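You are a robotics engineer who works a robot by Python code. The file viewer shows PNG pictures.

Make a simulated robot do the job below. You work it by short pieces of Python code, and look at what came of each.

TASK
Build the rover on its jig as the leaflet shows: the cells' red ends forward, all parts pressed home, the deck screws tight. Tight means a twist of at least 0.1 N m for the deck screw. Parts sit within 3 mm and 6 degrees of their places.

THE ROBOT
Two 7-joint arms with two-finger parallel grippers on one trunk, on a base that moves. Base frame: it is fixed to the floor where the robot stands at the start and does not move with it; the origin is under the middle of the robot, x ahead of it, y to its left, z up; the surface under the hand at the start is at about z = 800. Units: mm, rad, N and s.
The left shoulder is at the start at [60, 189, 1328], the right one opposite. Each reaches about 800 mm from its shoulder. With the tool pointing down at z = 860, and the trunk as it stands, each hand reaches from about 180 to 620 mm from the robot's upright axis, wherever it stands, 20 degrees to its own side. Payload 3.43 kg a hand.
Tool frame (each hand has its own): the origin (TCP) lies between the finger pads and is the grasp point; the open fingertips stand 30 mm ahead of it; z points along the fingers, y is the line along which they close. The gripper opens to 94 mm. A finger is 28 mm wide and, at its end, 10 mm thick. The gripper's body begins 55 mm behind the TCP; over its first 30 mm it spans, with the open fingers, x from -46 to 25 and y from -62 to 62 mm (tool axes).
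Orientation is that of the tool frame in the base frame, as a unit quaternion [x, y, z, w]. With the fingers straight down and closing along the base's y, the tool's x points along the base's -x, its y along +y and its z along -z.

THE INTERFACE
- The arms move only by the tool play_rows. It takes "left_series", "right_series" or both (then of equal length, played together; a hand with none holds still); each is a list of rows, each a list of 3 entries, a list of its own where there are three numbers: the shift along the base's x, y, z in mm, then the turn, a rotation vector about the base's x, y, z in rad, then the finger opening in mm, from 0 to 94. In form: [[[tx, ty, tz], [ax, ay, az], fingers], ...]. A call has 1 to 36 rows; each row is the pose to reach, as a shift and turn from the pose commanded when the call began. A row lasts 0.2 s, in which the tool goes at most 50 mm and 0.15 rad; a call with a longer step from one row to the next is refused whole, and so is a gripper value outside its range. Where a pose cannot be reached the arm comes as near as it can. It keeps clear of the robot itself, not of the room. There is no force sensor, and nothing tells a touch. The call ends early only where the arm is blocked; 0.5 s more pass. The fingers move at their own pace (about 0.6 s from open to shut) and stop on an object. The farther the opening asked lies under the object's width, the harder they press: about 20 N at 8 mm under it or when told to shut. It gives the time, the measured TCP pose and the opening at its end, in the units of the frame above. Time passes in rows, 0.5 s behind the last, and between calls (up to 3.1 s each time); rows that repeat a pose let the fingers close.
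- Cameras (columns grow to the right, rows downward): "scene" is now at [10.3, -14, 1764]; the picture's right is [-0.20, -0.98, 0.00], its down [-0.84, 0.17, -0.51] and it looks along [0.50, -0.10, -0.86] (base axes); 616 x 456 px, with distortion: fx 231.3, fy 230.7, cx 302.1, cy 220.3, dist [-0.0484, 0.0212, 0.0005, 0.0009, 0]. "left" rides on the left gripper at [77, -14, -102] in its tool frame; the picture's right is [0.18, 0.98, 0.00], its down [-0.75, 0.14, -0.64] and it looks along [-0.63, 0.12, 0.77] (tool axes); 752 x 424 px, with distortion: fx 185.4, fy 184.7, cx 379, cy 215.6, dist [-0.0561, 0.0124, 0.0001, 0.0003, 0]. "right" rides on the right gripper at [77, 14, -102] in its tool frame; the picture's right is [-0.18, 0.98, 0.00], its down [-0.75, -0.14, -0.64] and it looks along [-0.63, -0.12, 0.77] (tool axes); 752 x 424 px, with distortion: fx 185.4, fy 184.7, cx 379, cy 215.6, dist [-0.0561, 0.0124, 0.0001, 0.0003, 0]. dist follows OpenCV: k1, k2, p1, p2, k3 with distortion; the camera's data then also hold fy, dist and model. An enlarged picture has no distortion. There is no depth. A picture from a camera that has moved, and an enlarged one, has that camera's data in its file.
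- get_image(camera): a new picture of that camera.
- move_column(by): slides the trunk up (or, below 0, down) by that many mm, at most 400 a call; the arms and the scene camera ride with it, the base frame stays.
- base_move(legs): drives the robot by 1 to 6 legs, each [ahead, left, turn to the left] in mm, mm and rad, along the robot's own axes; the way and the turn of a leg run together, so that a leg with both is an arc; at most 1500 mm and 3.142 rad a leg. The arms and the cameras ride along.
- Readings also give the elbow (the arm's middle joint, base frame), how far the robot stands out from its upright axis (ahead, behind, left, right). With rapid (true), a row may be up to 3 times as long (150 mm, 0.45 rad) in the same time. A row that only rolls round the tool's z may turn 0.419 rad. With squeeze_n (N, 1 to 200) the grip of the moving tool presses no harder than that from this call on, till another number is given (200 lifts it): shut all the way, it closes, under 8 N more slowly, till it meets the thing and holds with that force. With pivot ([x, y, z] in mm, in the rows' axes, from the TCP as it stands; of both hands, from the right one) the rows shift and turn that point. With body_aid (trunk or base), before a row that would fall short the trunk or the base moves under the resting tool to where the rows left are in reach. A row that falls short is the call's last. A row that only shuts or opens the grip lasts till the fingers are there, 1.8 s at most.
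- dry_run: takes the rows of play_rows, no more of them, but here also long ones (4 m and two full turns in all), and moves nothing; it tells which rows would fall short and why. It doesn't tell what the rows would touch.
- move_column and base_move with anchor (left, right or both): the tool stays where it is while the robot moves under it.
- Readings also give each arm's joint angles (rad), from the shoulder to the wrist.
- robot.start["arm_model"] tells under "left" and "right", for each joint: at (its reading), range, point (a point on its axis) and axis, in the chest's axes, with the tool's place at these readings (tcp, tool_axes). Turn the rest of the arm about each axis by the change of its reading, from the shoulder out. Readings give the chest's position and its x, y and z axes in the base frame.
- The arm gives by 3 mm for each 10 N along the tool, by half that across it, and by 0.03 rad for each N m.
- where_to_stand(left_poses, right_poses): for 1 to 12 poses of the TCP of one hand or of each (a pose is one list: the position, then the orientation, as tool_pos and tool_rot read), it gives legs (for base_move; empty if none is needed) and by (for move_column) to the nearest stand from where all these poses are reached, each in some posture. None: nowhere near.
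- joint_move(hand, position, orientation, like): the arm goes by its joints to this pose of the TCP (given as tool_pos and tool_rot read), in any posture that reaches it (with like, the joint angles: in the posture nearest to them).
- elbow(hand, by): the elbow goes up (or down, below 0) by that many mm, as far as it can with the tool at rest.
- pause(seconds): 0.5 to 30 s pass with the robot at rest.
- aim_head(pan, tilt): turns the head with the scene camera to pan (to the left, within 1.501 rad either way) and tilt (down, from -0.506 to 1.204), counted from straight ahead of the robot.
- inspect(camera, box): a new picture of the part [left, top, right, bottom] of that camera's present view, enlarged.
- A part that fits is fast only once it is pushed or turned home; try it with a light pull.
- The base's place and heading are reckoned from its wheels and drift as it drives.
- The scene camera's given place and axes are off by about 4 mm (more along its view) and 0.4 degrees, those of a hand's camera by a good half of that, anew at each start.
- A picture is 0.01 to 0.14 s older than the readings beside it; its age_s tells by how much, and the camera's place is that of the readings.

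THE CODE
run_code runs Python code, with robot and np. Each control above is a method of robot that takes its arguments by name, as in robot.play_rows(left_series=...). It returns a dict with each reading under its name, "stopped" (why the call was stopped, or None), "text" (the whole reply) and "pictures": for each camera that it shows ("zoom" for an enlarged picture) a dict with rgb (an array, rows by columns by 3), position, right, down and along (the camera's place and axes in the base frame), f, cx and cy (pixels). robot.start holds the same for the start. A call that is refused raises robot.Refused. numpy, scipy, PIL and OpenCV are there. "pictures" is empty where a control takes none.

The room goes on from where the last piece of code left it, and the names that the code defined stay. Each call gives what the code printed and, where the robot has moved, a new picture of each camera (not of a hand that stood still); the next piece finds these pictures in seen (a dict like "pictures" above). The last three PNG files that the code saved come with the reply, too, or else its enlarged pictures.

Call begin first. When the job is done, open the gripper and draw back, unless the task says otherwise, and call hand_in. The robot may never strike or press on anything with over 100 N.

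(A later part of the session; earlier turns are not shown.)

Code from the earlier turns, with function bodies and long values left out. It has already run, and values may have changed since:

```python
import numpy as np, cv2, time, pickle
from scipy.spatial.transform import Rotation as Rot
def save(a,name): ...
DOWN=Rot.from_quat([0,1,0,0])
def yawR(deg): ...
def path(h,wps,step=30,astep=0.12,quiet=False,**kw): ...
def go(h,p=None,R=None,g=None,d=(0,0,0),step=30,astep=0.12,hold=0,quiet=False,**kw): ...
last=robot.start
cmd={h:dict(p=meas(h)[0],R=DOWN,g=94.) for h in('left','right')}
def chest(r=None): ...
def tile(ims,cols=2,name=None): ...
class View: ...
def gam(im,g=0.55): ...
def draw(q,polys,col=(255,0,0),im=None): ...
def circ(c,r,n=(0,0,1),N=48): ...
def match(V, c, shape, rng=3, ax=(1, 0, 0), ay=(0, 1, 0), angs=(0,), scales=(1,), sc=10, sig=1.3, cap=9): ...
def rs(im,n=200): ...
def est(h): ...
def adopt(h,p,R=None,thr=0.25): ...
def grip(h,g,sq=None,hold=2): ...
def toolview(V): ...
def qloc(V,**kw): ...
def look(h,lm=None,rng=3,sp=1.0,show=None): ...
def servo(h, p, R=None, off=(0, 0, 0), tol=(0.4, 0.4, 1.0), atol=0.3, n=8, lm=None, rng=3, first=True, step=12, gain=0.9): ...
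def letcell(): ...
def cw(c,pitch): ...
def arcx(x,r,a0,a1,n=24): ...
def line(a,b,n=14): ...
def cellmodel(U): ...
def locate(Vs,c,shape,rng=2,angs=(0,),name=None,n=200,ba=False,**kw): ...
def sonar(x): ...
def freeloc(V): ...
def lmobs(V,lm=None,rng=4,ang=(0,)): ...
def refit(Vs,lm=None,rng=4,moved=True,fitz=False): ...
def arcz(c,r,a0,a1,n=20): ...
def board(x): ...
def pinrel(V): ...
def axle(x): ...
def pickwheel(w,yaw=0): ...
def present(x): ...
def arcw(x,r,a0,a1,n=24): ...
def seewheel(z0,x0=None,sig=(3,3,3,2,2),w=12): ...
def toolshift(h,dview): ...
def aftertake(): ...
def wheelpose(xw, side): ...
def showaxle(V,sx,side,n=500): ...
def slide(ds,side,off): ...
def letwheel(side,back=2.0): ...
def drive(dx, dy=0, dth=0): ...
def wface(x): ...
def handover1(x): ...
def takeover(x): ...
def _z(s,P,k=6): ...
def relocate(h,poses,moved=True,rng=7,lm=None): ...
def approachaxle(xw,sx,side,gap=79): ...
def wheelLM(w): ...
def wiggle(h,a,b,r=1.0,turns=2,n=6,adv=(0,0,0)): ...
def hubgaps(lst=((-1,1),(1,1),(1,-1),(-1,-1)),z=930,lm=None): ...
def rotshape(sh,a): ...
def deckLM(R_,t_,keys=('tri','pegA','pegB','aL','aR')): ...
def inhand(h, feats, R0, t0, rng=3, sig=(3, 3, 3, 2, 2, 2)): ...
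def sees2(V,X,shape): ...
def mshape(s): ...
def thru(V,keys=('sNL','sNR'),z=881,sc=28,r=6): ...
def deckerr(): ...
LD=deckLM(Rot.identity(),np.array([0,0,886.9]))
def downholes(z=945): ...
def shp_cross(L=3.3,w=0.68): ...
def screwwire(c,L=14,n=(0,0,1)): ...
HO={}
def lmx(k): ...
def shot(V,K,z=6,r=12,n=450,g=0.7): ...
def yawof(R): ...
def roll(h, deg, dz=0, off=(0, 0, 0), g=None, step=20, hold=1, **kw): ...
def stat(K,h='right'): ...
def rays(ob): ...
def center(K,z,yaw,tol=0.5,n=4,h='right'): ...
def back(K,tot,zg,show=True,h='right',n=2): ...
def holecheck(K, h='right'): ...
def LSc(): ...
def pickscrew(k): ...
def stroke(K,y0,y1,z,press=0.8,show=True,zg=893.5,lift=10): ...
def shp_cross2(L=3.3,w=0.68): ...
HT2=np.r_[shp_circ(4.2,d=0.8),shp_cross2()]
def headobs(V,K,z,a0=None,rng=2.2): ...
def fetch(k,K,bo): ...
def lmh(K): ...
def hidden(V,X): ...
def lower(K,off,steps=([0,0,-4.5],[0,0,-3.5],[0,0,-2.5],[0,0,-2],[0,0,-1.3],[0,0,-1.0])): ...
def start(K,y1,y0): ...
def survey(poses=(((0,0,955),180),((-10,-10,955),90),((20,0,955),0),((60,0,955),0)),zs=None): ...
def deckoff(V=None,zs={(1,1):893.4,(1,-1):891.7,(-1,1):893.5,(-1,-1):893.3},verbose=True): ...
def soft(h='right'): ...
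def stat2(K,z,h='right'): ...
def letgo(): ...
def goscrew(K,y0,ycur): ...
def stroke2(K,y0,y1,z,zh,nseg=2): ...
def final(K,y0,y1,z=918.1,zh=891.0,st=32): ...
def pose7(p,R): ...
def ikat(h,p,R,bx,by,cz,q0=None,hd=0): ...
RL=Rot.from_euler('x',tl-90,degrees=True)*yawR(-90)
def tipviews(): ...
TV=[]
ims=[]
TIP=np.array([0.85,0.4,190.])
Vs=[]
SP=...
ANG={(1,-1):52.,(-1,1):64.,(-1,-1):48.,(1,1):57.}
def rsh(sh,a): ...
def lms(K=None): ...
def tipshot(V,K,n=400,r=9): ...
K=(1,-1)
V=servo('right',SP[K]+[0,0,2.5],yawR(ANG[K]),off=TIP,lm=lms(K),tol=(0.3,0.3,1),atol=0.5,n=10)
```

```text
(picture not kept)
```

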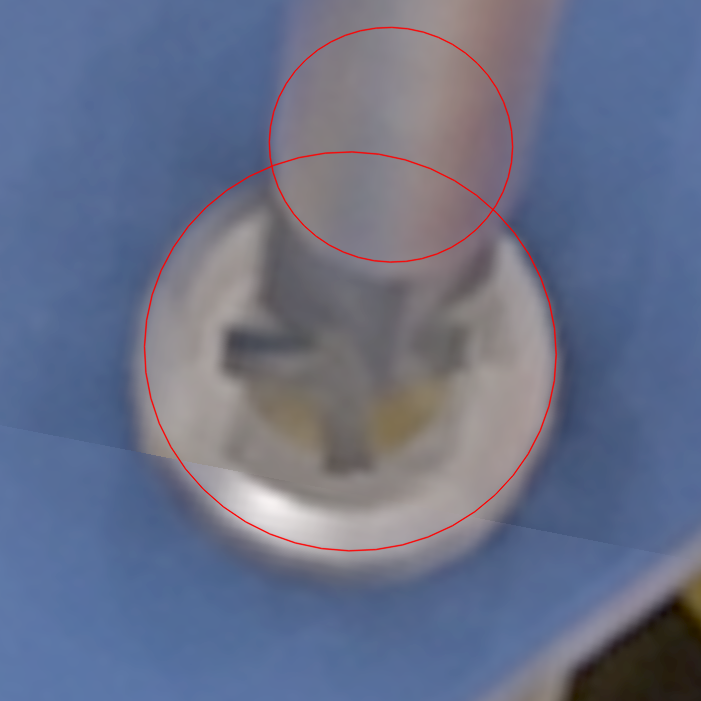

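```python
TIP=np.array([1.2,0.4,190.])
def seat(K,steps=(3,2,1.5,1.2,1,1)):
    ims=[]
    for d in steps:
        go('right',d=[0,0,-d],quiet=True,free=False,check=False,step=3); V=View('right'); qloc(V,lm=lms(K),sp=1.0); t=V.p+V.R.apply(TIP); lag=V.p[2]-cmd['right']['p'][2]
        print('  tip-head',t-SP[K],'lag %.1f'%lag,'yaw %.1f'%yawof(V.R),'gap',V.gap); ims.append(tipshot(V,K,320))
        if lag>2.0: break
    return V,ims
V,ims=seat(K); tile(ims,6,'a.png')
```

```text
tip-head [ 0.01 -0.21  0.33] lag 0.4 yaw 52.0 gap 29.1
  tip-head [ 0.   -0.36 -1.5 ] lag 0.5 yaw 52.0 gap 29.1
  tip-head [ 0.04  0.3  -3.02] lag 0.5 yaw 52.0 gap 29.1
  tip-head [ 0.04  0.25 -3.11] lag 1.6 yaw 51.9 gap 29.1
  tip-head [ 0.07  0.21 -3.23] lag 2.5 yaw 52.0 gap 29.1
at 1984 s; pictures: scene, right, n.png, a.png
```

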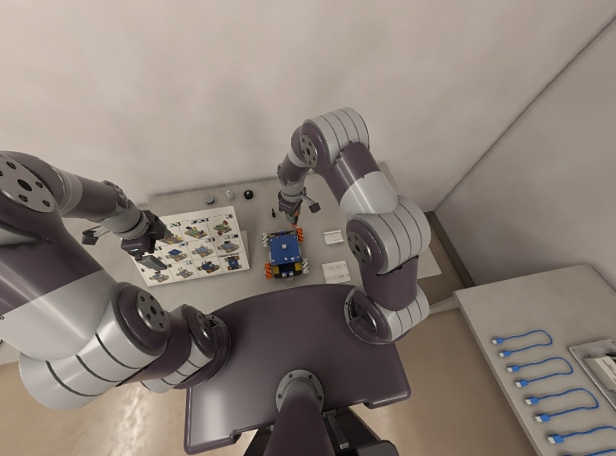

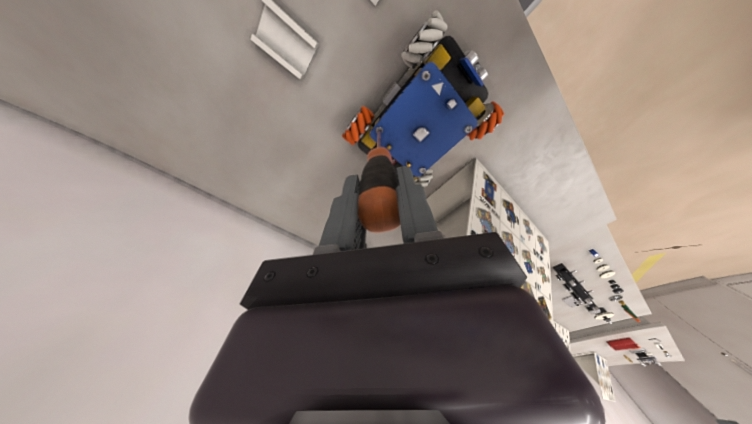

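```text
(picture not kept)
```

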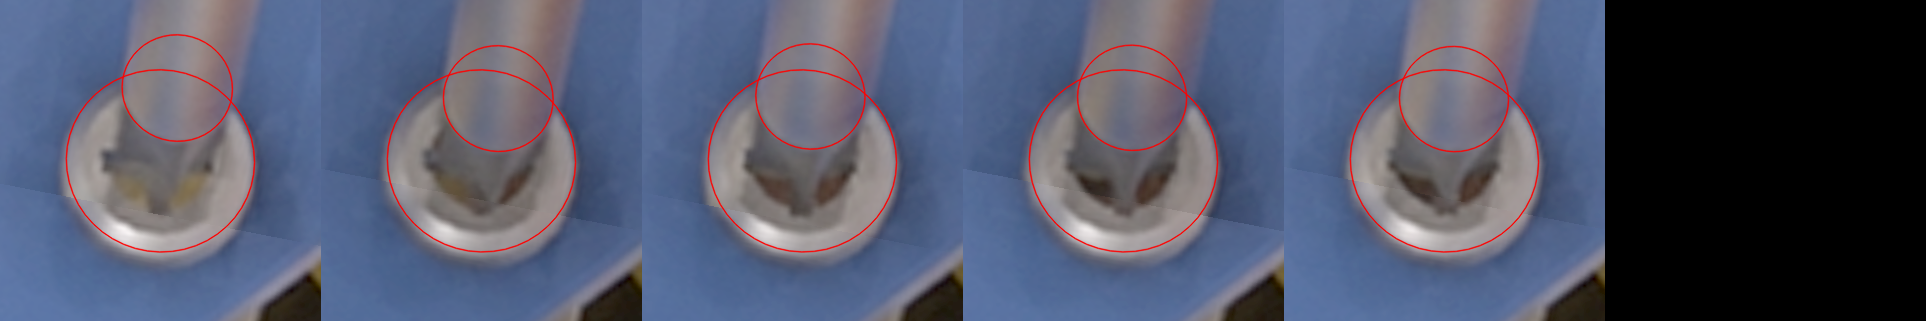

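```python
def turn(K,n,stp=8):
    ims=[]
    for i in range(n):
        roll('right',-stp,off=[0.6,0.2,0],step=2); V=View('right'); qloc(V,lm=lms(K),sp=1.0); t=V.p+V.R.apply(TIP); lag=V.p[2]-cmd['right']['p'][2]
        V.cover([SP[K]],6,80)
        print('  tip-head',t-SP[K],'lag %.1f'%lag,'yaw %.1f'%yawof(V.R),'yawlag %.2f'%np.degrees((V.R0*cmd['right']['R'].inv()).as_rotvec())[2],'gap',V.gap)
        ims.append(gam(V.plane(SP[K],[0,-1,0],[1,0,0],8,8,20),0.6))
    return V,ims
im0=gam(V.plane(SP[K],[0,-1,0],[1,0,0],8,8,20),0.6)
V,ims=turn(K,4); tile([im0]+ims,6,'a.png')
```

```text
tip-head [ 0.11  0.41 -3.54] lag 2.2 yaw 44.2 yawlag 0.27 gap 29.1
  tip-head [ 0.    0.25 -3.63] lag 2.1 yaw 36.5 yawlag 0.45 gap 29.1
  tip-head [-0.09  0.15 -3.66] lag 2.1 yaw 28.4 yawlag 0.42 gap 29.1
  tip-head [-0.08  0.1  -3.48] lag 2.3 yaw 20.3 yawlag 0.32 gap 29.1
at 1990 s; pictures: scene, right, n.png, a.png
```

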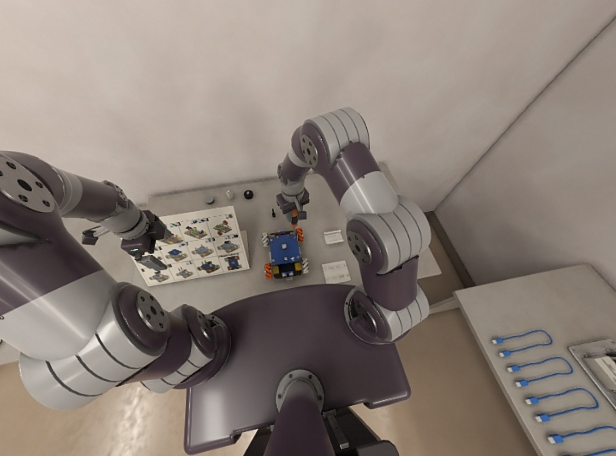

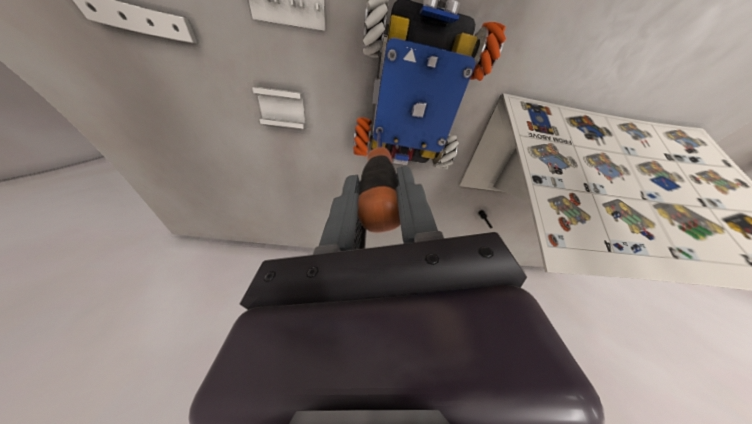

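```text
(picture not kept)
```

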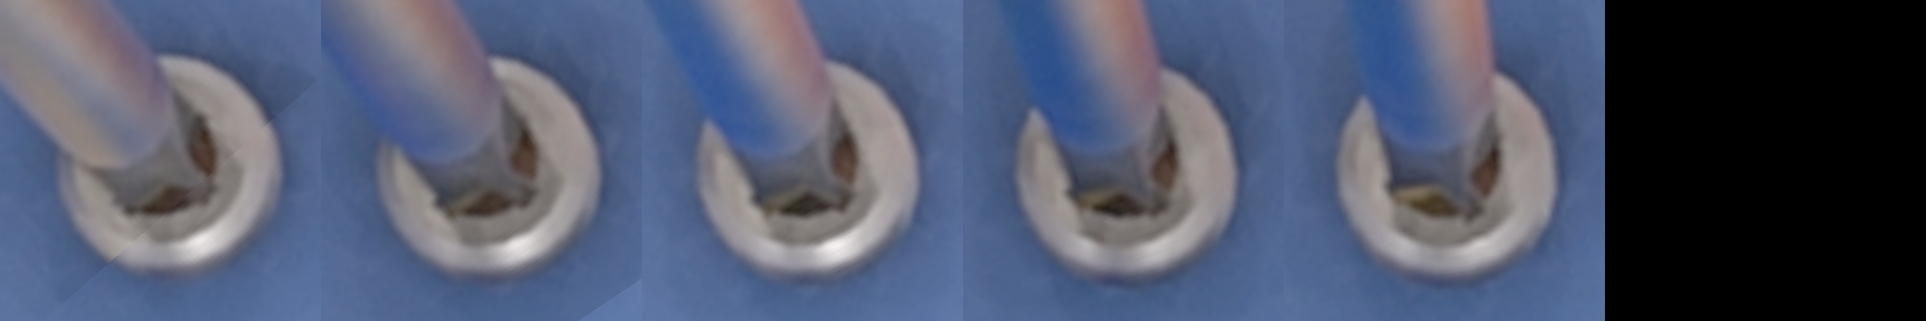

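```python
def handleim(V):
    V.cover([V.p+V.R.apply([0,0,0]),V.p+V.R.apply([0,0,45])],4,40); return rs(toolview(V).virt([0,0,-5],28,320,up=(1,0,0))['rgb'],320)
h0=handleim(V)
V,ims=turn(K,3); tile(ims+[h0,handleim(V)],6,'a.png')
```

```text
tip-head [ 0.15  0.02 -3.59] lag 2.1 yaw 12.2 yawlag 0.18 gap 29.1
  tip-head [ 0.58 -0.25 -3.63] lag 2.1 yaw 4.4 yawlag 0.39 gap 29.0
  tip-head [ 1.36  0.06 -3.76] lag 2.0 yaw -3.5 yawlag 0.57 gap 29.0
at 1995 s; pictures: scene, right, n.png, a.png
```

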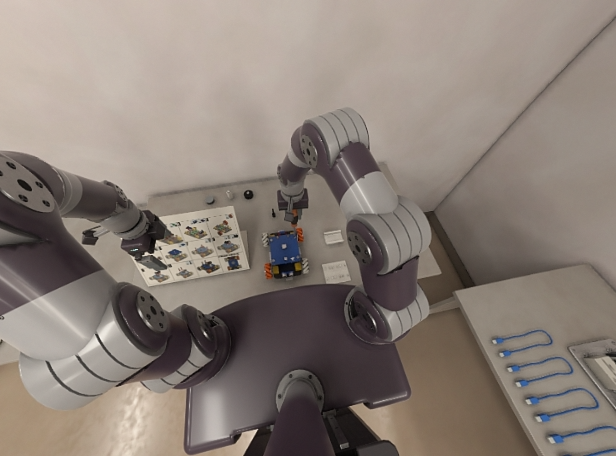

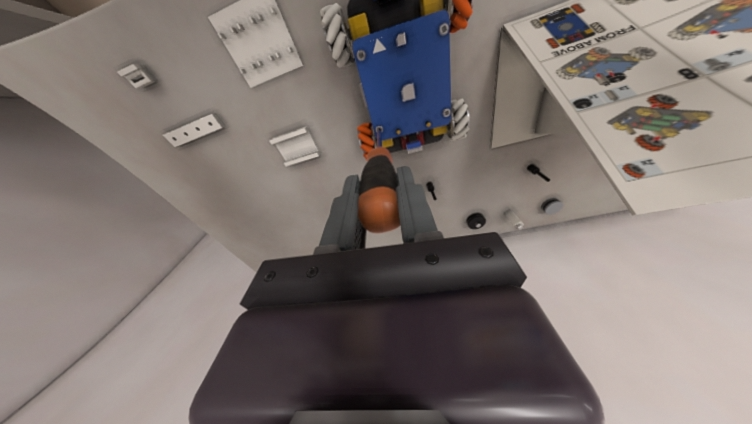

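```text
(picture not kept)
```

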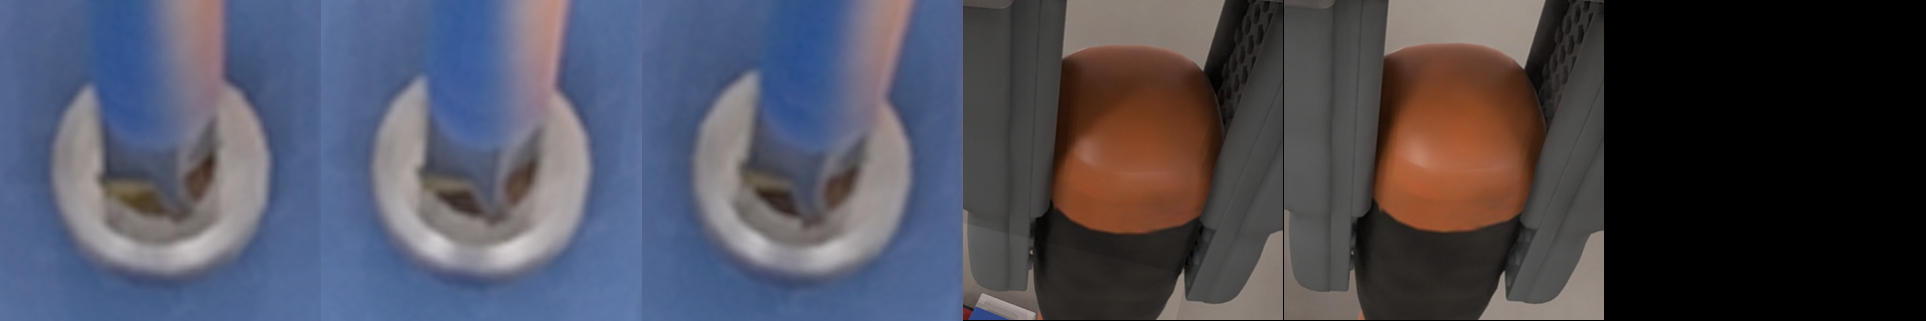

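```python
def slotang(V,K,a0):
    # angle of the recess from the two or three slot ends that the shaft leaves free
    c=SP[K]; cam=(V.o-c)[:2]; cam/=np.linalg.norm(cam); best=[]
    for a in np.arange(a0-30,a0+31,1.5):
        sh=rsh(shp_cross2(),a); sh=sh[(sh[:,:2]@cam)>-0.8]
        P,_,_,sc,im=match(V,c,sh,0.5,sc=14); best.append((sc,a))
    return max(best)
def turn(K,n,stp=8):
    ims=[]
    for i in range(n):
        roll('right',-stp,off=[0.6,0.2,0],step=2); V=View('right'); qloc(V,lm=lms(K),sp=1.0); t=V.p+V.R.apply(TIP); lag=V.p[2]-cmd['right']['p'][2]
        V.cover([SP[K]],6,80); y=yawof(V.R); sc,a=slotang(V,K,y+10)
        print('  tip-head',t-SP[K],'lag %.1f'%lag,'yaw %.1f'%y,'yawlag %.2f'%np.degrees((V.R0*cmd['right']['R'].inv()).as_rotvec())[2],'gap',V.gap,'slot %.0f (%.2f)'%(a,sc))
        ims.append(gam(V.plane(SP[K],[0,-1,0],[1,0,0],8,8,20),0.6))
    return V,ims
print(slotang(V,K,5), V.msg)
V,ims=turn(K,3); tile(ims+[handleim(V)],6,'a.png'); print(V.msg)
```

```text
(0.3915582299232483, np.float64(11.0)) loc {'tri': 0.68, 'pegA': 0.65, 'pegB': 0.67, 'aL': 0.51, 'aR': 0.49, 'S-11': 0.52, 'S-1-1': 0.39, 'S11': 0.49} E [-0.26 -0.36  0.25  0.01  0.01 -0.03] res [0.04 0.05 0.02 0.06 0.02 0.04 0.07 0.02] tcp [  45.5  -47.8 1077.1] rot [-0.25 -0.43 -3.47]
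  tip-head [ 1.18 -0.05 -3.74] lag 2.0 yaw -11.6 yawlag 0.37 gap 29.0 slot 3 (0.36)
  tip-head [ 1.04 -0.22 -3.96] lag 1.8 yaw -19.5 yawlag 0.38 gap 29.0 slot -3 (0.39)
  tip-head [ 0.57 -0.16 -3.8 ] lag 1.9 yaw -27.4 yawlag 0.49 gap 29.0 slot -11 (0.36)
loc {'tri': 0.68, 'pegA': 0.68, 'pegB': 0.67, 'aL': 0.5, 'aR': 0.5, 'S-1-1': 0.42, 'S11': 0.45} E [-0.31 -0.23 -0.2   0.01 -0.01  0.09] res [0.03 0.05 0.05 0.   0.04 0.11 0.08] tcp [  45.01  -48.51 1077.05] rot [ -0.18  -0.3  -27.43]
at 2000 s; pictures: scene, right, n.png, a.png
```

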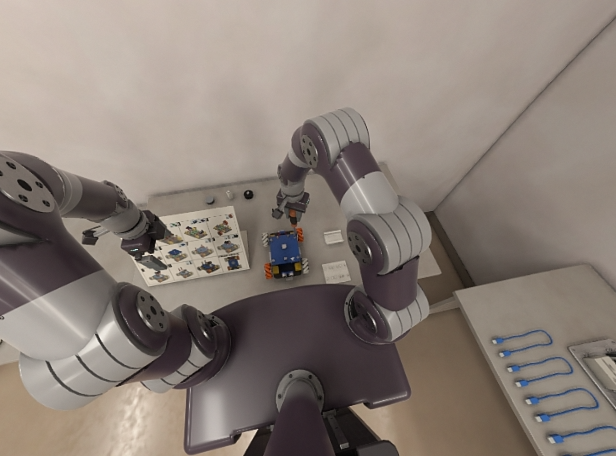

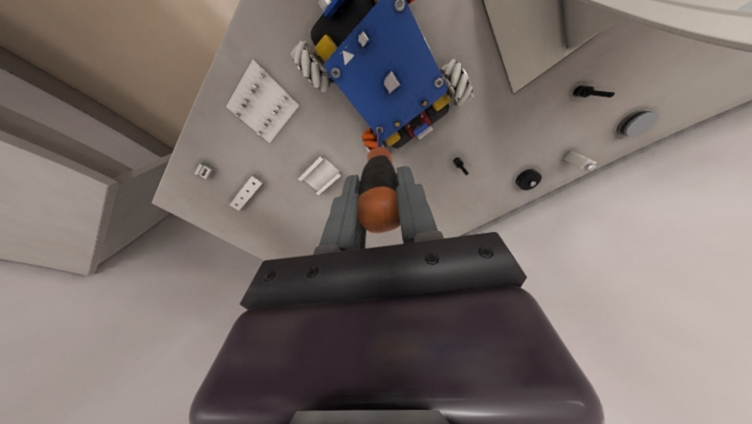

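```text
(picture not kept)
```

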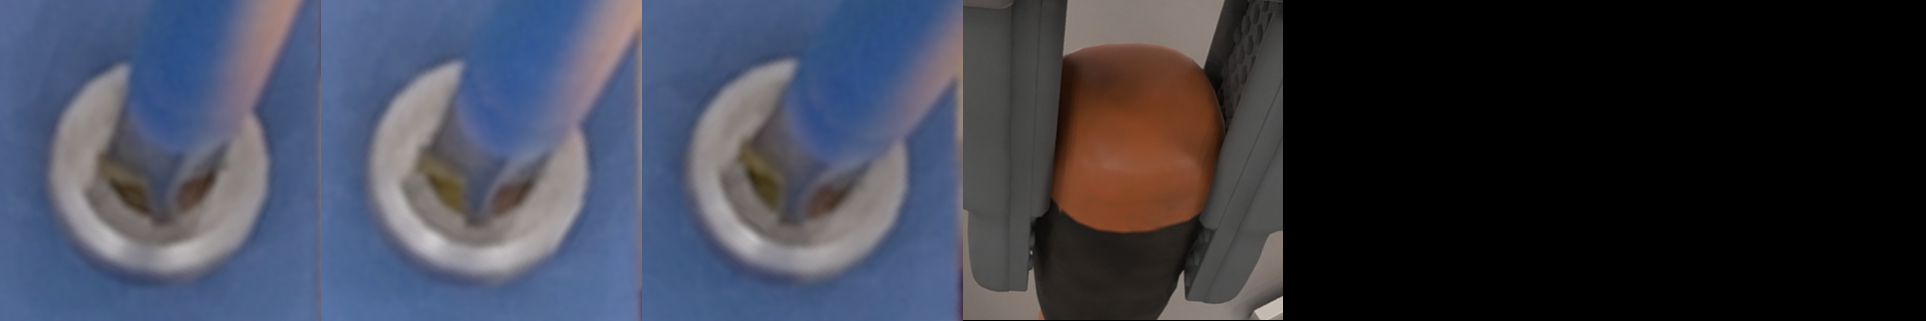

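```python
loaded=[0.27,0.45,0.42,0.32,0.18,0.39,0.57,0.37,0.38,0.49]
roll('right',10,off=[0.6,0.2,0],step=3)
go('right',d=[0,0,14],quiet=True,free=False,check=False,step=4)
roll('right',78,off=[0.6,0.2,0],step=15); roll('right',-8,off=[0.6,0.2,0],step=2)
def yl():
    V=View('right'); return np.degrees((V.R0*cmd['right']['R'].inv()).as_rotvec())[2],np.degrees((V.meas[1]*cmd['right']['R'].inv()).as_rotvec())[2],V
fr=[]
for i in range(10):
    roll('right',-8,off=[0.6,0.2,0],step=2); a,b,V=yl(); fr.append((a,b))
fr=np.array(fr); print(fr.T,fr.mean(0),np.mean(loaded),'torque',(np.mean(loaded)-fr[:,0].mean())/1.72)
go('right',d=[12,0,0],quiet=True,free=False,check=False)
V=look('right',lms(K)); P,a,sc,im=headobs(V,K,890.7); print(P,a,sc); save(rs(im,300),'a.png')
```

```text
[[ 0.13  0.31  0.01  0.29  0.05  0.18  0.14  0.21  0.31  0.36]
 [-0.1   0.05 -0.08  0.09 -0.14 -0.05  0.01 -0.02  0.07  0.22]] [0.2 0. ] 0.384 torque 0.10694421394884066
[ 44.3  -48.34 890.7 ] 79.0 0.39785462617874146
at 2023 s; pictures: scene, right, n.png, a.png
```

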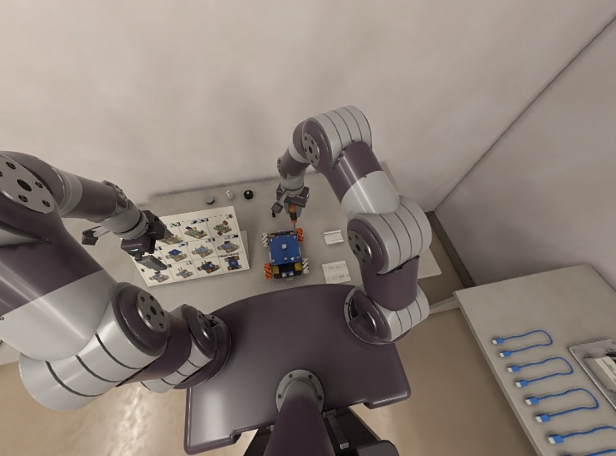

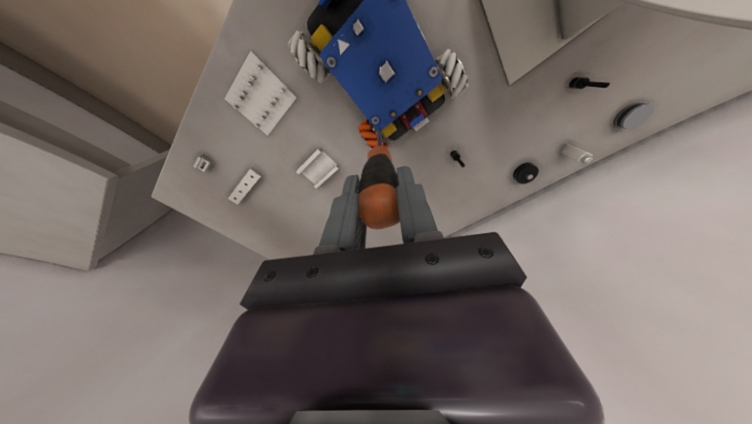

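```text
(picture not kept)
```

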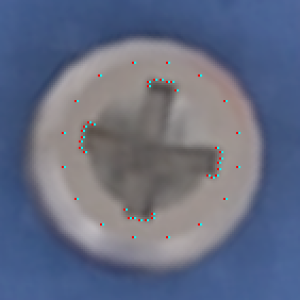

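```python
ANG[K]=79.
grip('right',0,200)
V=View('right'); V.cover([V.p+V.R.apply([0,0,s]) for s in (100,150,189)],6,40); h1=handleim(V)
U=toolview(V); i1=U.plane([0,0,-150],[0,0,-1],[0,1,0],65,15,10,10)
U0=toolview(TV[0][0]); i0=U0.plane([0,0,-150],[0,0,-1],[0,1,0],65,15,10,10)
tile([gam(i0,0.7),gam(i1,0.7),tile([h0,h1],2)],1,'a.png')
```

```text
right gap 28.8
at 2024 s; pictures: scene, n.png, a.png
```

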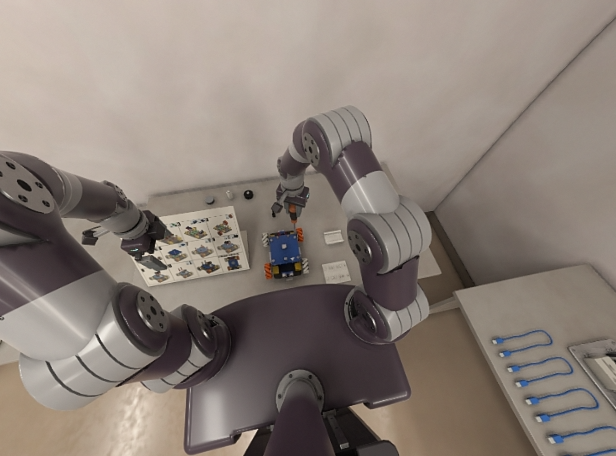

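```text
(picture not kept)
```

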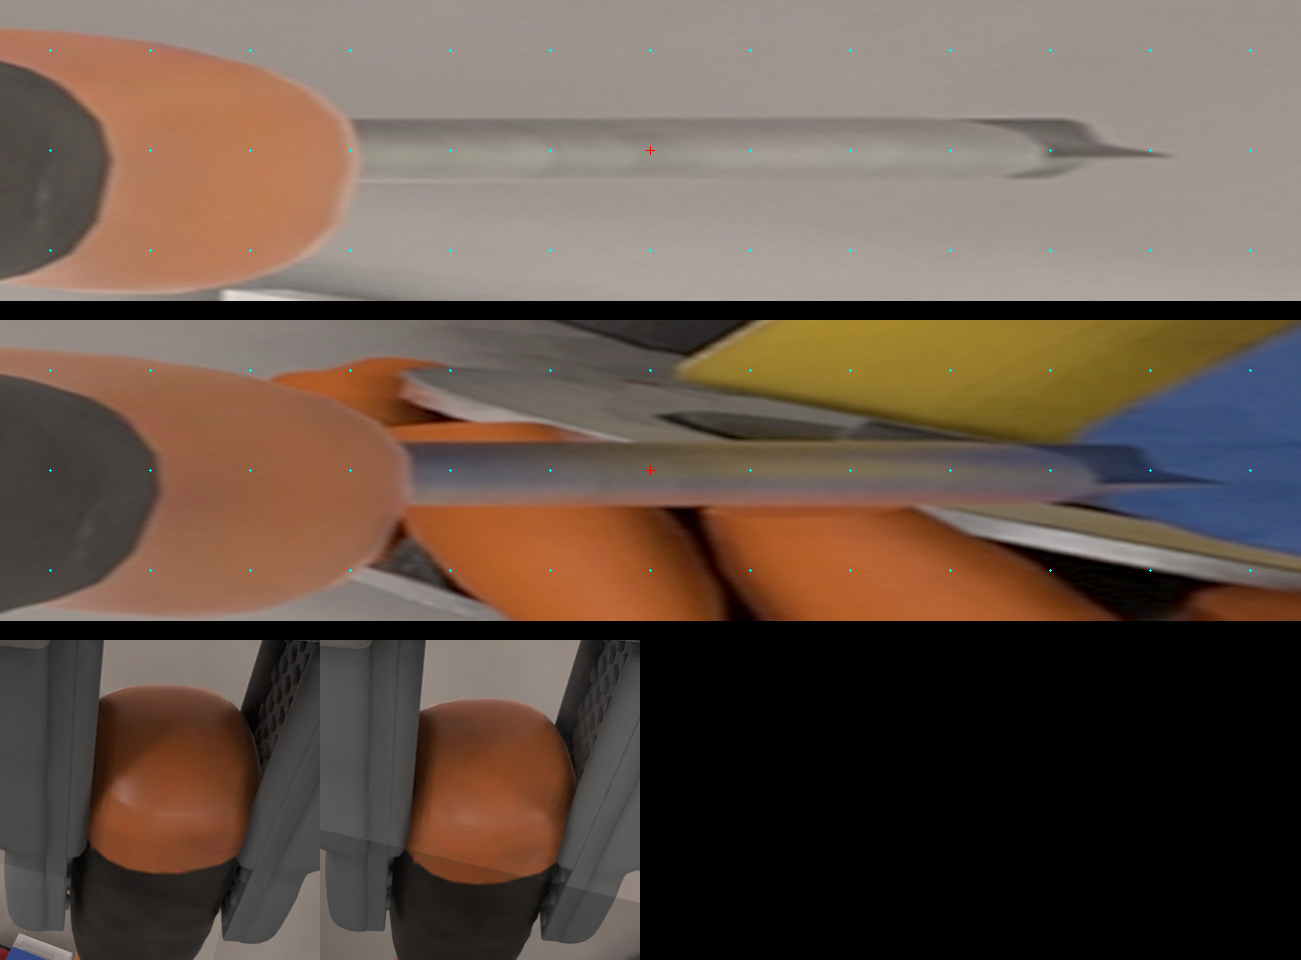

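```python
TIP=np.array([1.45,-0.05,194.1])
def approach(K,dy=0):
    go('right',d=[0,0,14],quiet=True,free=False,check=False)
    e,T=est('right'); adopt('right',e,T); y=ANG[K]+dy
    go('right',p=SP[K]+[0,0,TIP[2]+24],R=yawR(y),free=False,quiet=True)
    V=View('right'); refit([V],lm=lms(),rng=4)
    go('right',p=SP[K]+[0,0,TIP[2]+9],R=yawR(y),free=False,quiet=True)
    V=servo('right',SP[K]+[0,0,2.5],yawR(y),off=TIP,lm=lms(K),tol=(0.35,0.35,1),atol=0.6,n=8)
    return V
K=(-1,1)
V=approach(K); im=tipshot(V,K,320)
V,ims=seat(K); tile([im]+ims[-5:],6,'a.png')
```

```text
refit yaw -0.29 t [0.68 0.37 0.  ] res [0.02 0.08 0.06 0.04 0.02 0.05 0.09 0.06] [['tri', 'pegA', 'pegB', 'aL', 'aR', 'S1-1', 'S-1-1', 'S11']]
servo 2 err [ 0.12 -0.09 -0.46] rot [0.26 0.18 0.04] tcp [ -44.14   49.8  1086.99] loc {'tri': 0.68, 'pegA': 0.63, 'pegB': 0.64, 'aL': 0.49, 'aR': 0.51, 'S1-1': 0.52, 'S-1-1': 0.42, 'S11': 0.49} gap 28.8
  tip-head [-0.02  0.37 -0.72] lag 0.2 yaw 64.1 gap 28.8
  tip-head [-0.01  0.39 -0.82] lag 2.1 yaw 64.0 gap 28.8
at 2035 s; pictures: scene, right, n.png, a.png
```

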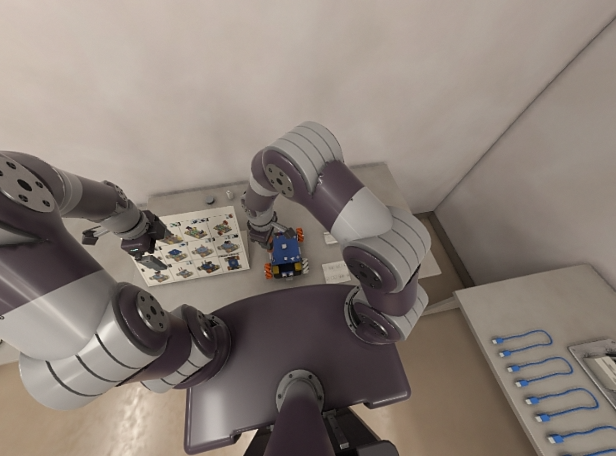

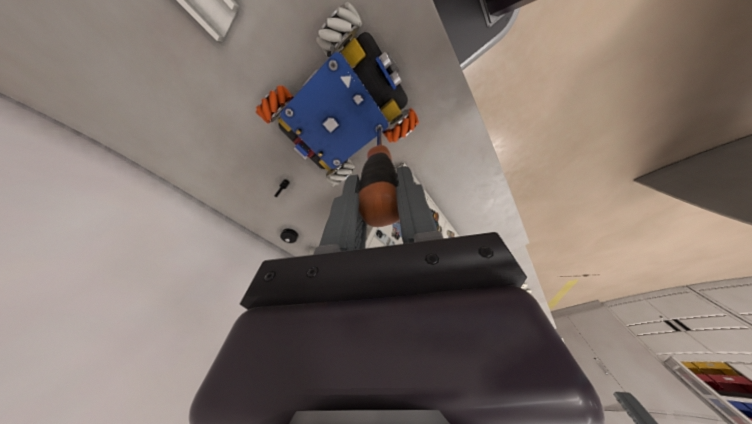

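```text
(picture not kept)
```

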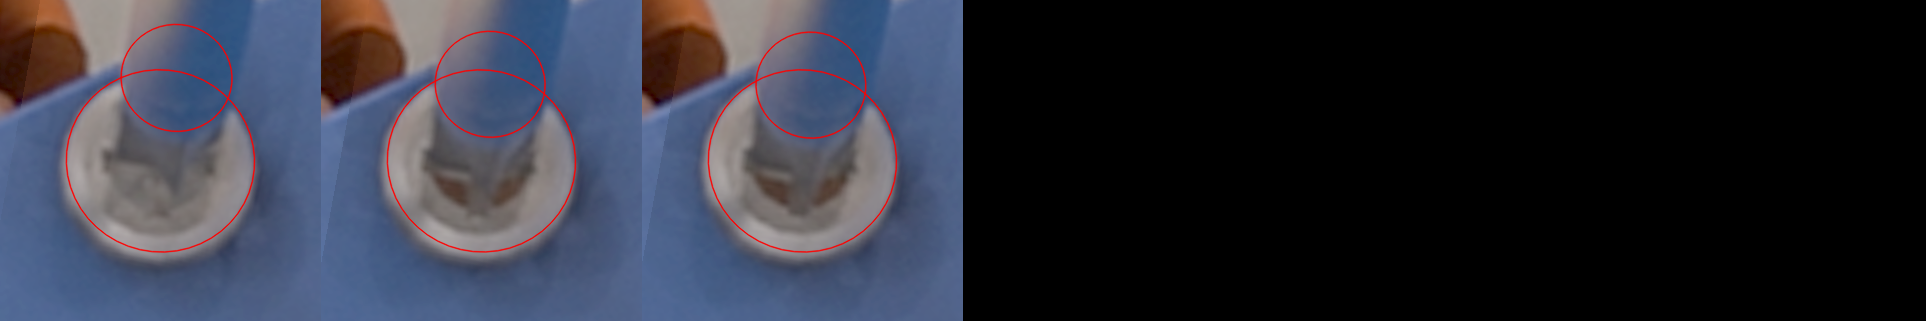

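```python
V=look('right',lms(K)); V.cover([V.p+V.R.apply([0,0,s]) for s in (100,150,189)],6,40); h2=handleim(V)
i2=toolview(V).plane([0,0,-150],[0,0,-1],[0,1,0],65,15,10,10)
VL=View('left'); 
tile([gam(i0,0.7),gam(i1,0.7),gam(i2,0.7),tile([h0,h1,h2],3)],1,'a.png')
```

```text
at 2036 s; pictures: scene, n.png, a.png
```

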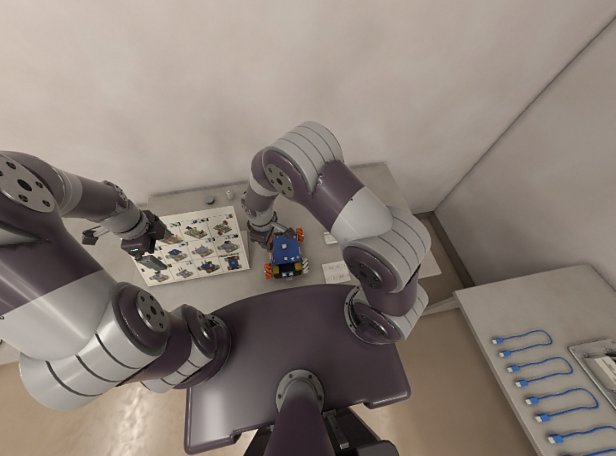

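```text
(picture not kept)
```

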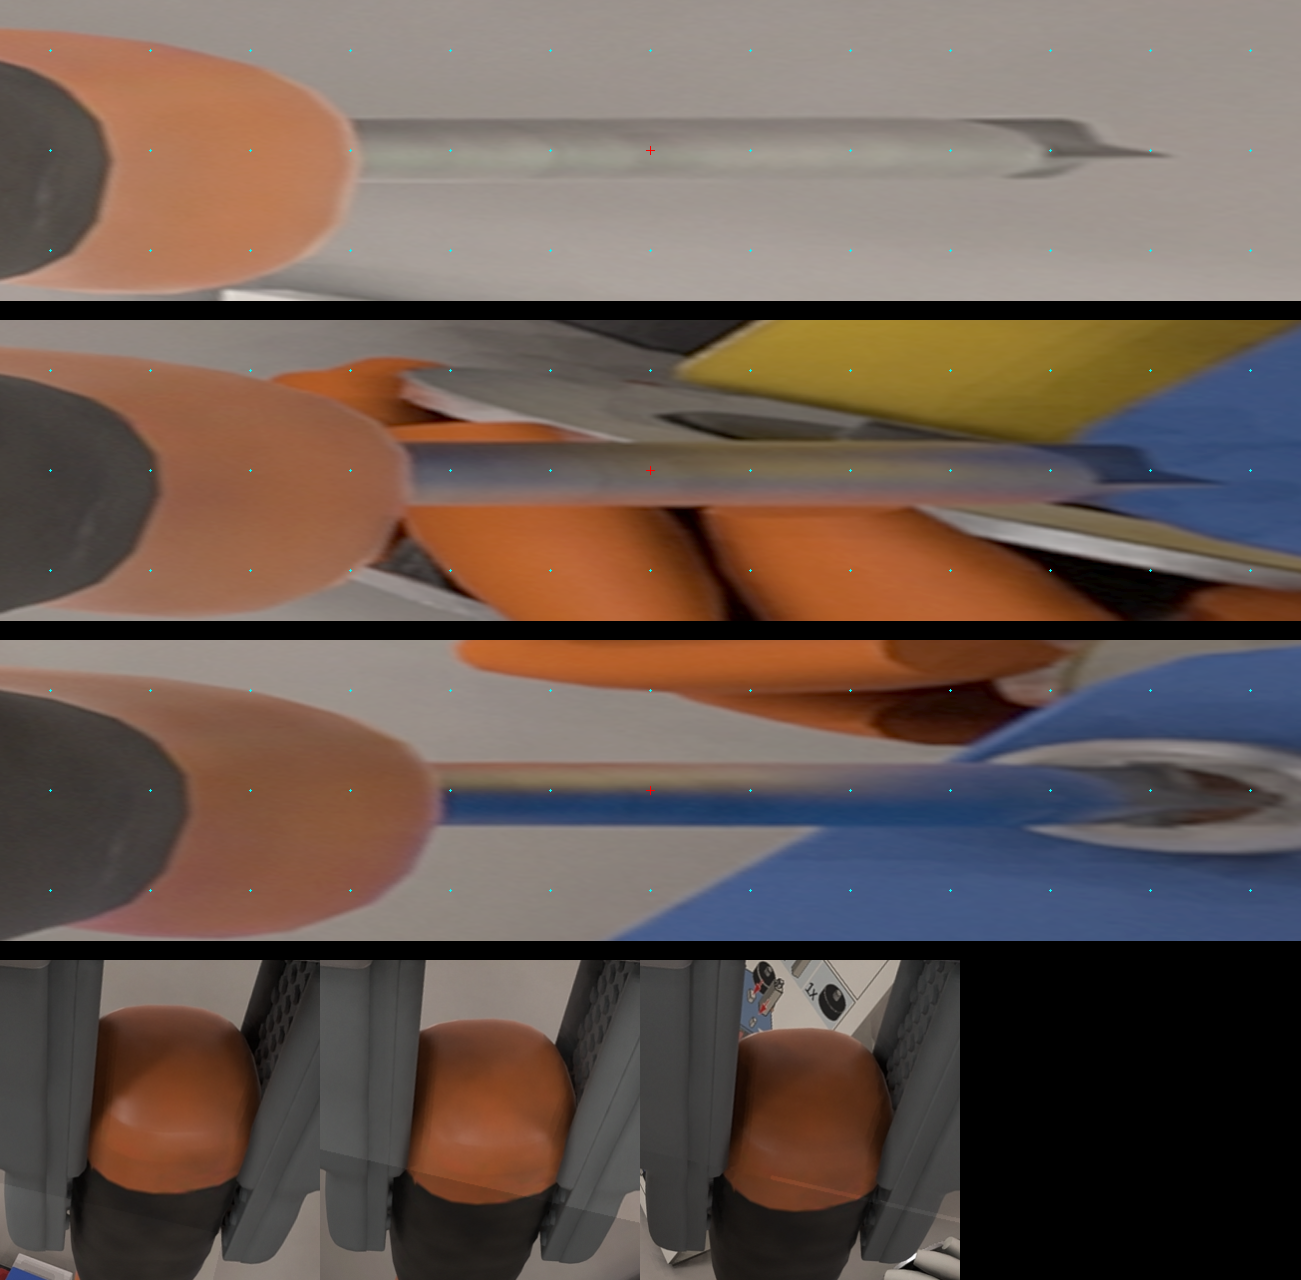

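```python
def reslide(K,L):
    # tip rests in the recess: slide the fingers down the handle until the tip is L from the TCP
    global TIP
    V=look('right',lms(K)); go('right',d=[0,0,(V.p[2]-cmd['right']['p'][2])-0.5],quiet=True,free=False,check=False)
    grip('right',0,3)
    dz=(SP[K][2]-3.2+L)-V.p[2]
    go('right',d=[0,0,dz-0.8],quiet=True,free=False,check=False,step=2,hold=2)
    V=look('right',lms(K)); lag=V.p[2]-cmd['right']['p'][2]
    grip('right',0,10); TIP=np.array([TIP[0],TIP[1],V.p[2]-(SP[K][2]-3.2)]); print('reslide lag',round(lag,1),'TIP',TIP,'tip-head',V.p+V.R.apply(TIP)-SP[K])
    go('right',d=[0,0,lag-2.2],quiet=True,free=False,check=False)
    return V
V=reslide(K,186)
V=look('right',lms(K)); im=tipshot(V,K,320); print(slotang(V,K,64),V.p[2]-cmd['right']['p'][2])
tile([im,handleim(V)],2,'a.png')
```

```text
right gap 29.4
right gap 29.4
reslide lag 2.0 TIP [  1.45  -0.05 186.66] tip-head [-0.47  0.24 -3.2 ]
(0.34554561972618103, np.float64(65.5)) 2.018538755597092
at 2042 s; pictures: scene, right, n.png, a.png
```

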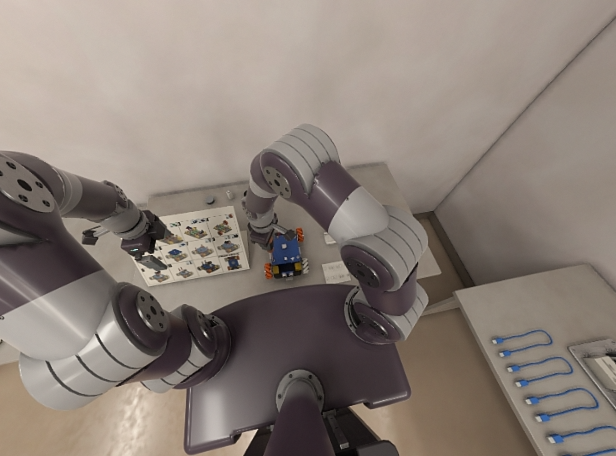

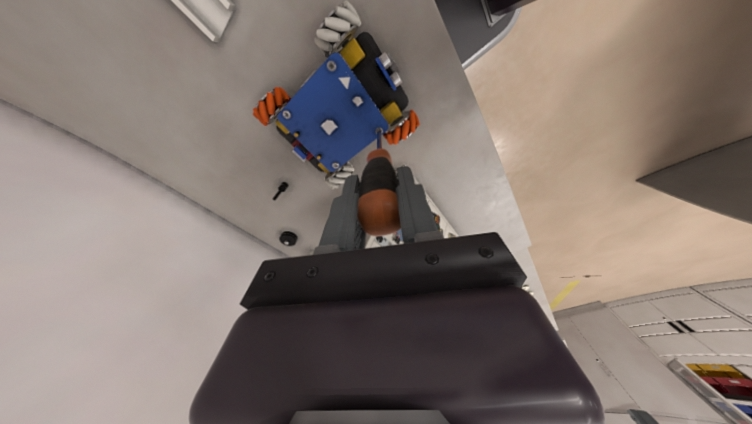

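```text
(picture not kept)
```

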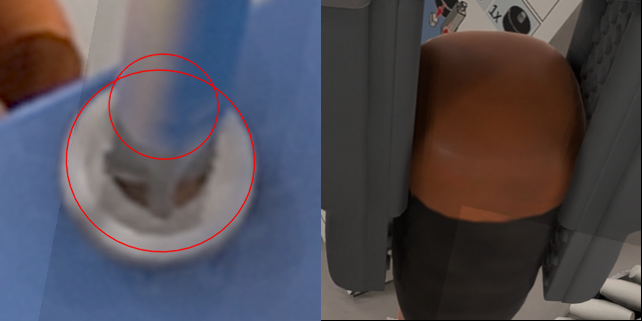

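```python
def turn(K,n,stp=8,maxlag=24):
    ims=[]; log=[]
    for i in range(n):
        roll('right',-stp,off=[0.6,0.1,0],step=2,hold=0); V=View('right'); qloc(V,lm=lms(K),sp=1.0); t=V.p+V.R.apply(TIP); lag=V.p[2]-cmd['right']['p'][2]
        V.cover([SP[K]],6,80); y=yawof(V.R); sc,a=slotang(V,K,y+15)
        print('  tip-head',t-SP[K],'lag %.1f'%lag,'yaw %.1f'%y,'yawlag %.2f'%np.degrees((V.R0*cmd['right']['R'].inv()).as_rotvec())[2],'gap',V.gap,'slot %.0f (%.2f) behind %.0f'%(a,sc,a-y))
        ims.append(gam(V.plane(SP[K],[0,-1,0],[1,0,0],8,8,20),0.6)); log.append((y,a))
        if a-y>maxlag or t[2]-SP[K][2]>-1.8: break
    return V,ims,log
V,ims,log=turn(K,12); tile(ims[-11:]+[handleim(V)],6,'a.png')
```

```text
tip-head [-0.57 -0.05 -3.11] lag 2.3 yaw 56.0 yawlag 0.16 gap 29.2 slot 65 (0.43) behind 9
  tip-head [-0.47  0.02 -3.31] lag 2.1 yaw 48.2 yawlag 0.26 gap 29.2 slot 59 (0.38) behind 10
  tip-head [-0.39 -0.08 -3.61] lag 1.8 yaw 40.3 yawlag 0.30 gap 29.2 slot 49 (0.38) behind 9
  tip-head [-0.6  -0.01 -3.09] lag 2.3 yaw 32.5 yawlag 0.42 gap 29.2 slot 41 (0.39) behind 9
  tip-head [-0.26  0.03 -3.65] lag 1.7 yaw 24.4 yawlag 0.33 gap 29.2 slot 35 (0.41) behind 10
  tip-head [-1.86 -0.65 -4.11] lag 1.3 yaw 16.5 yawlag 0.42 gap 29.1 slot 30 (0.38) behind 14
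  tip-head [-1.53 -0.48 -3.87] lag 1.5 yaw 8.4 yawlag 0.28 gap 29.2 slot 23 (0.36) behind 15
  tip-head [-1.73 -0.14 -3.84] lag 1.5 yaw 0.5 yawlag 0.36 gap 29.2 slot 15 (0.39) behind 15
  tip-head [-1.92  0.19 -3.94] lag 1.4 yaw -7.8 yawlag 0.14 gap 29.5 slot 9 (0.35) behind 16
  tip-head [-1.51  0.14 -4.5 ] lag 0.9 yaw -15.7 yawlag 0.26 gap 29.5 slot -1 (0.33) behind 15
  tip-head [-1.71  0.27 -4.38] lag 1.0 yaw -23.6 yawlag 0.33 gap 29.5 slot -9 (0.33) behind 15
  tip-head [-0.92  0.01 -3.84] lag 1.5 yaw -31.6 yawlag 0.27 gap 29.5 slot -17 (0.35) behind 15
at 2062 s; pictures: scene, right, n.png, a.png
```

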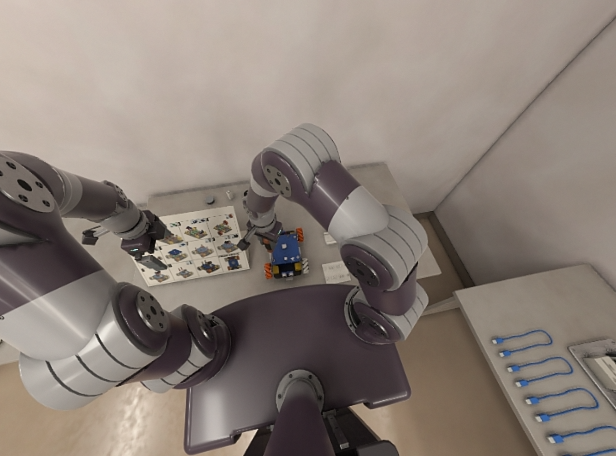

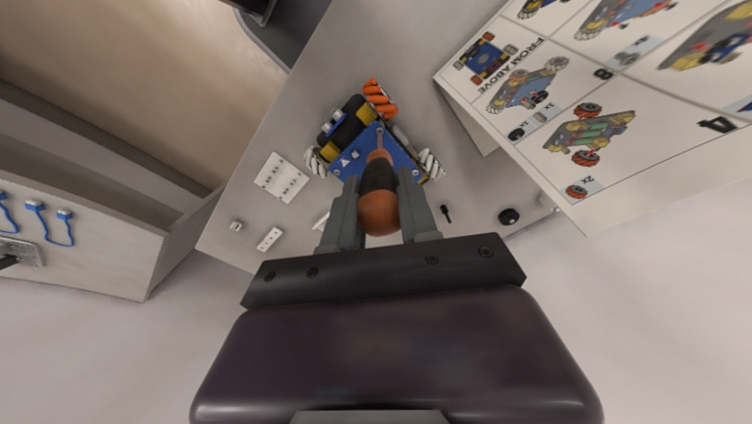

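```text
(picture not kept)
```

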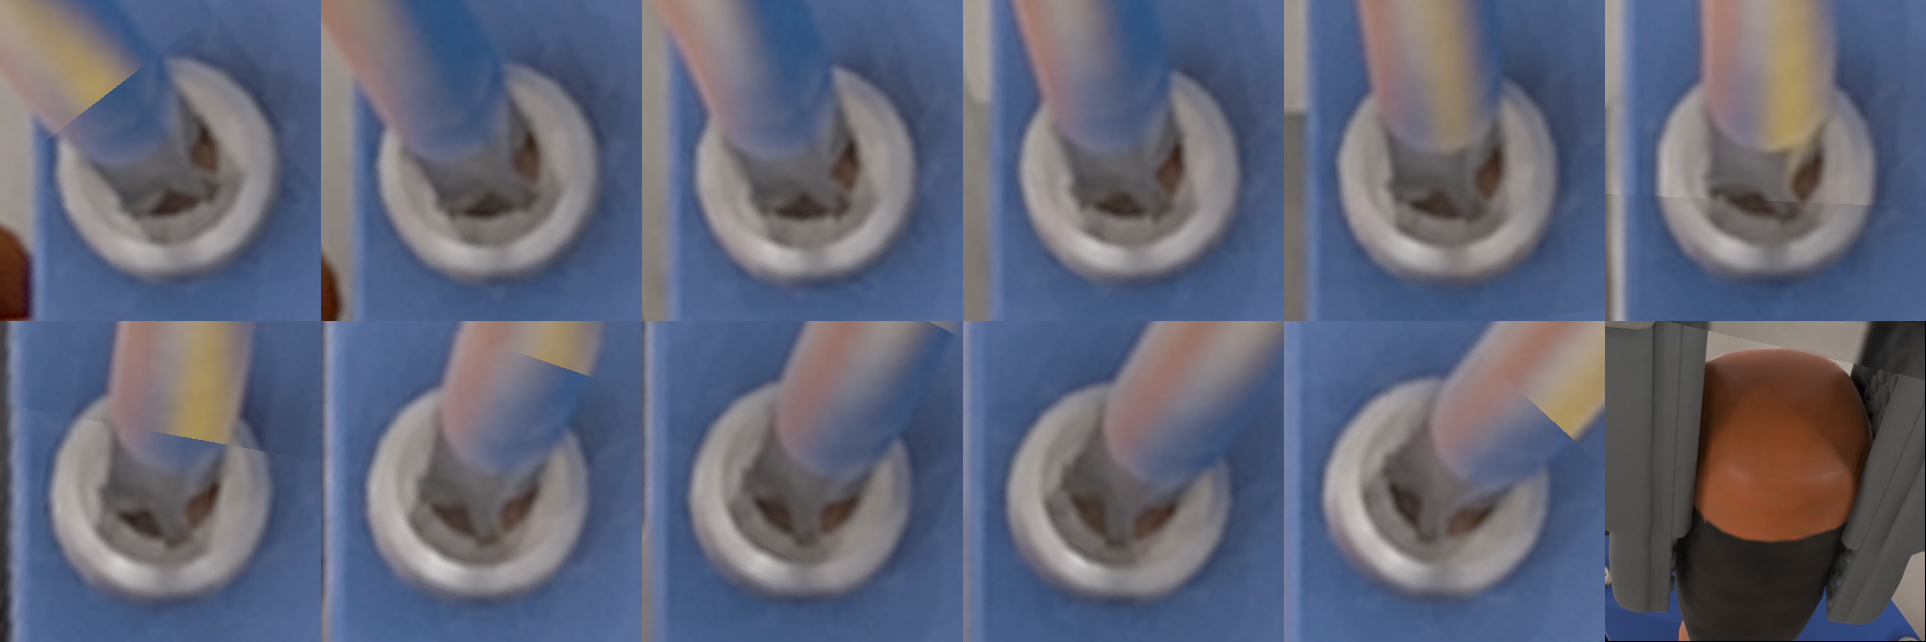

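```python
grip('right',0,7)
V,ims,log=turn(K,4,maxlag=30); tile(ims+[handleim(V)],6,'a.png')
```

```text
right gap 29.6
  tip-head [-0.71  0.49 -3.96] lag 1.4 yaw -39.5 yawlag 0.39 gap 29.8 slot 1 (0.32) behind 40
at 2064 s; pictures: scene, right, n.png, a.png
```

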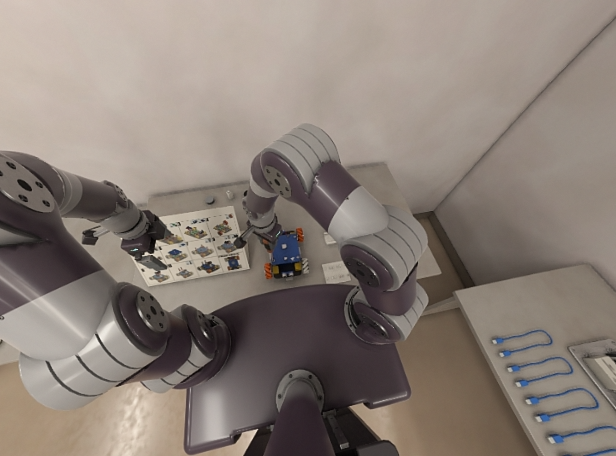

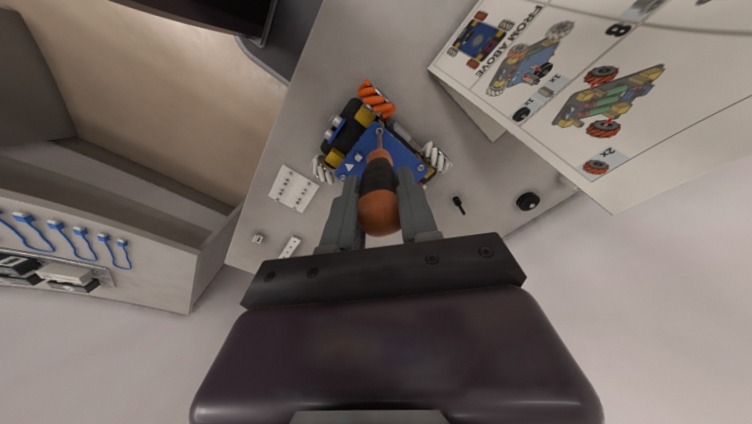

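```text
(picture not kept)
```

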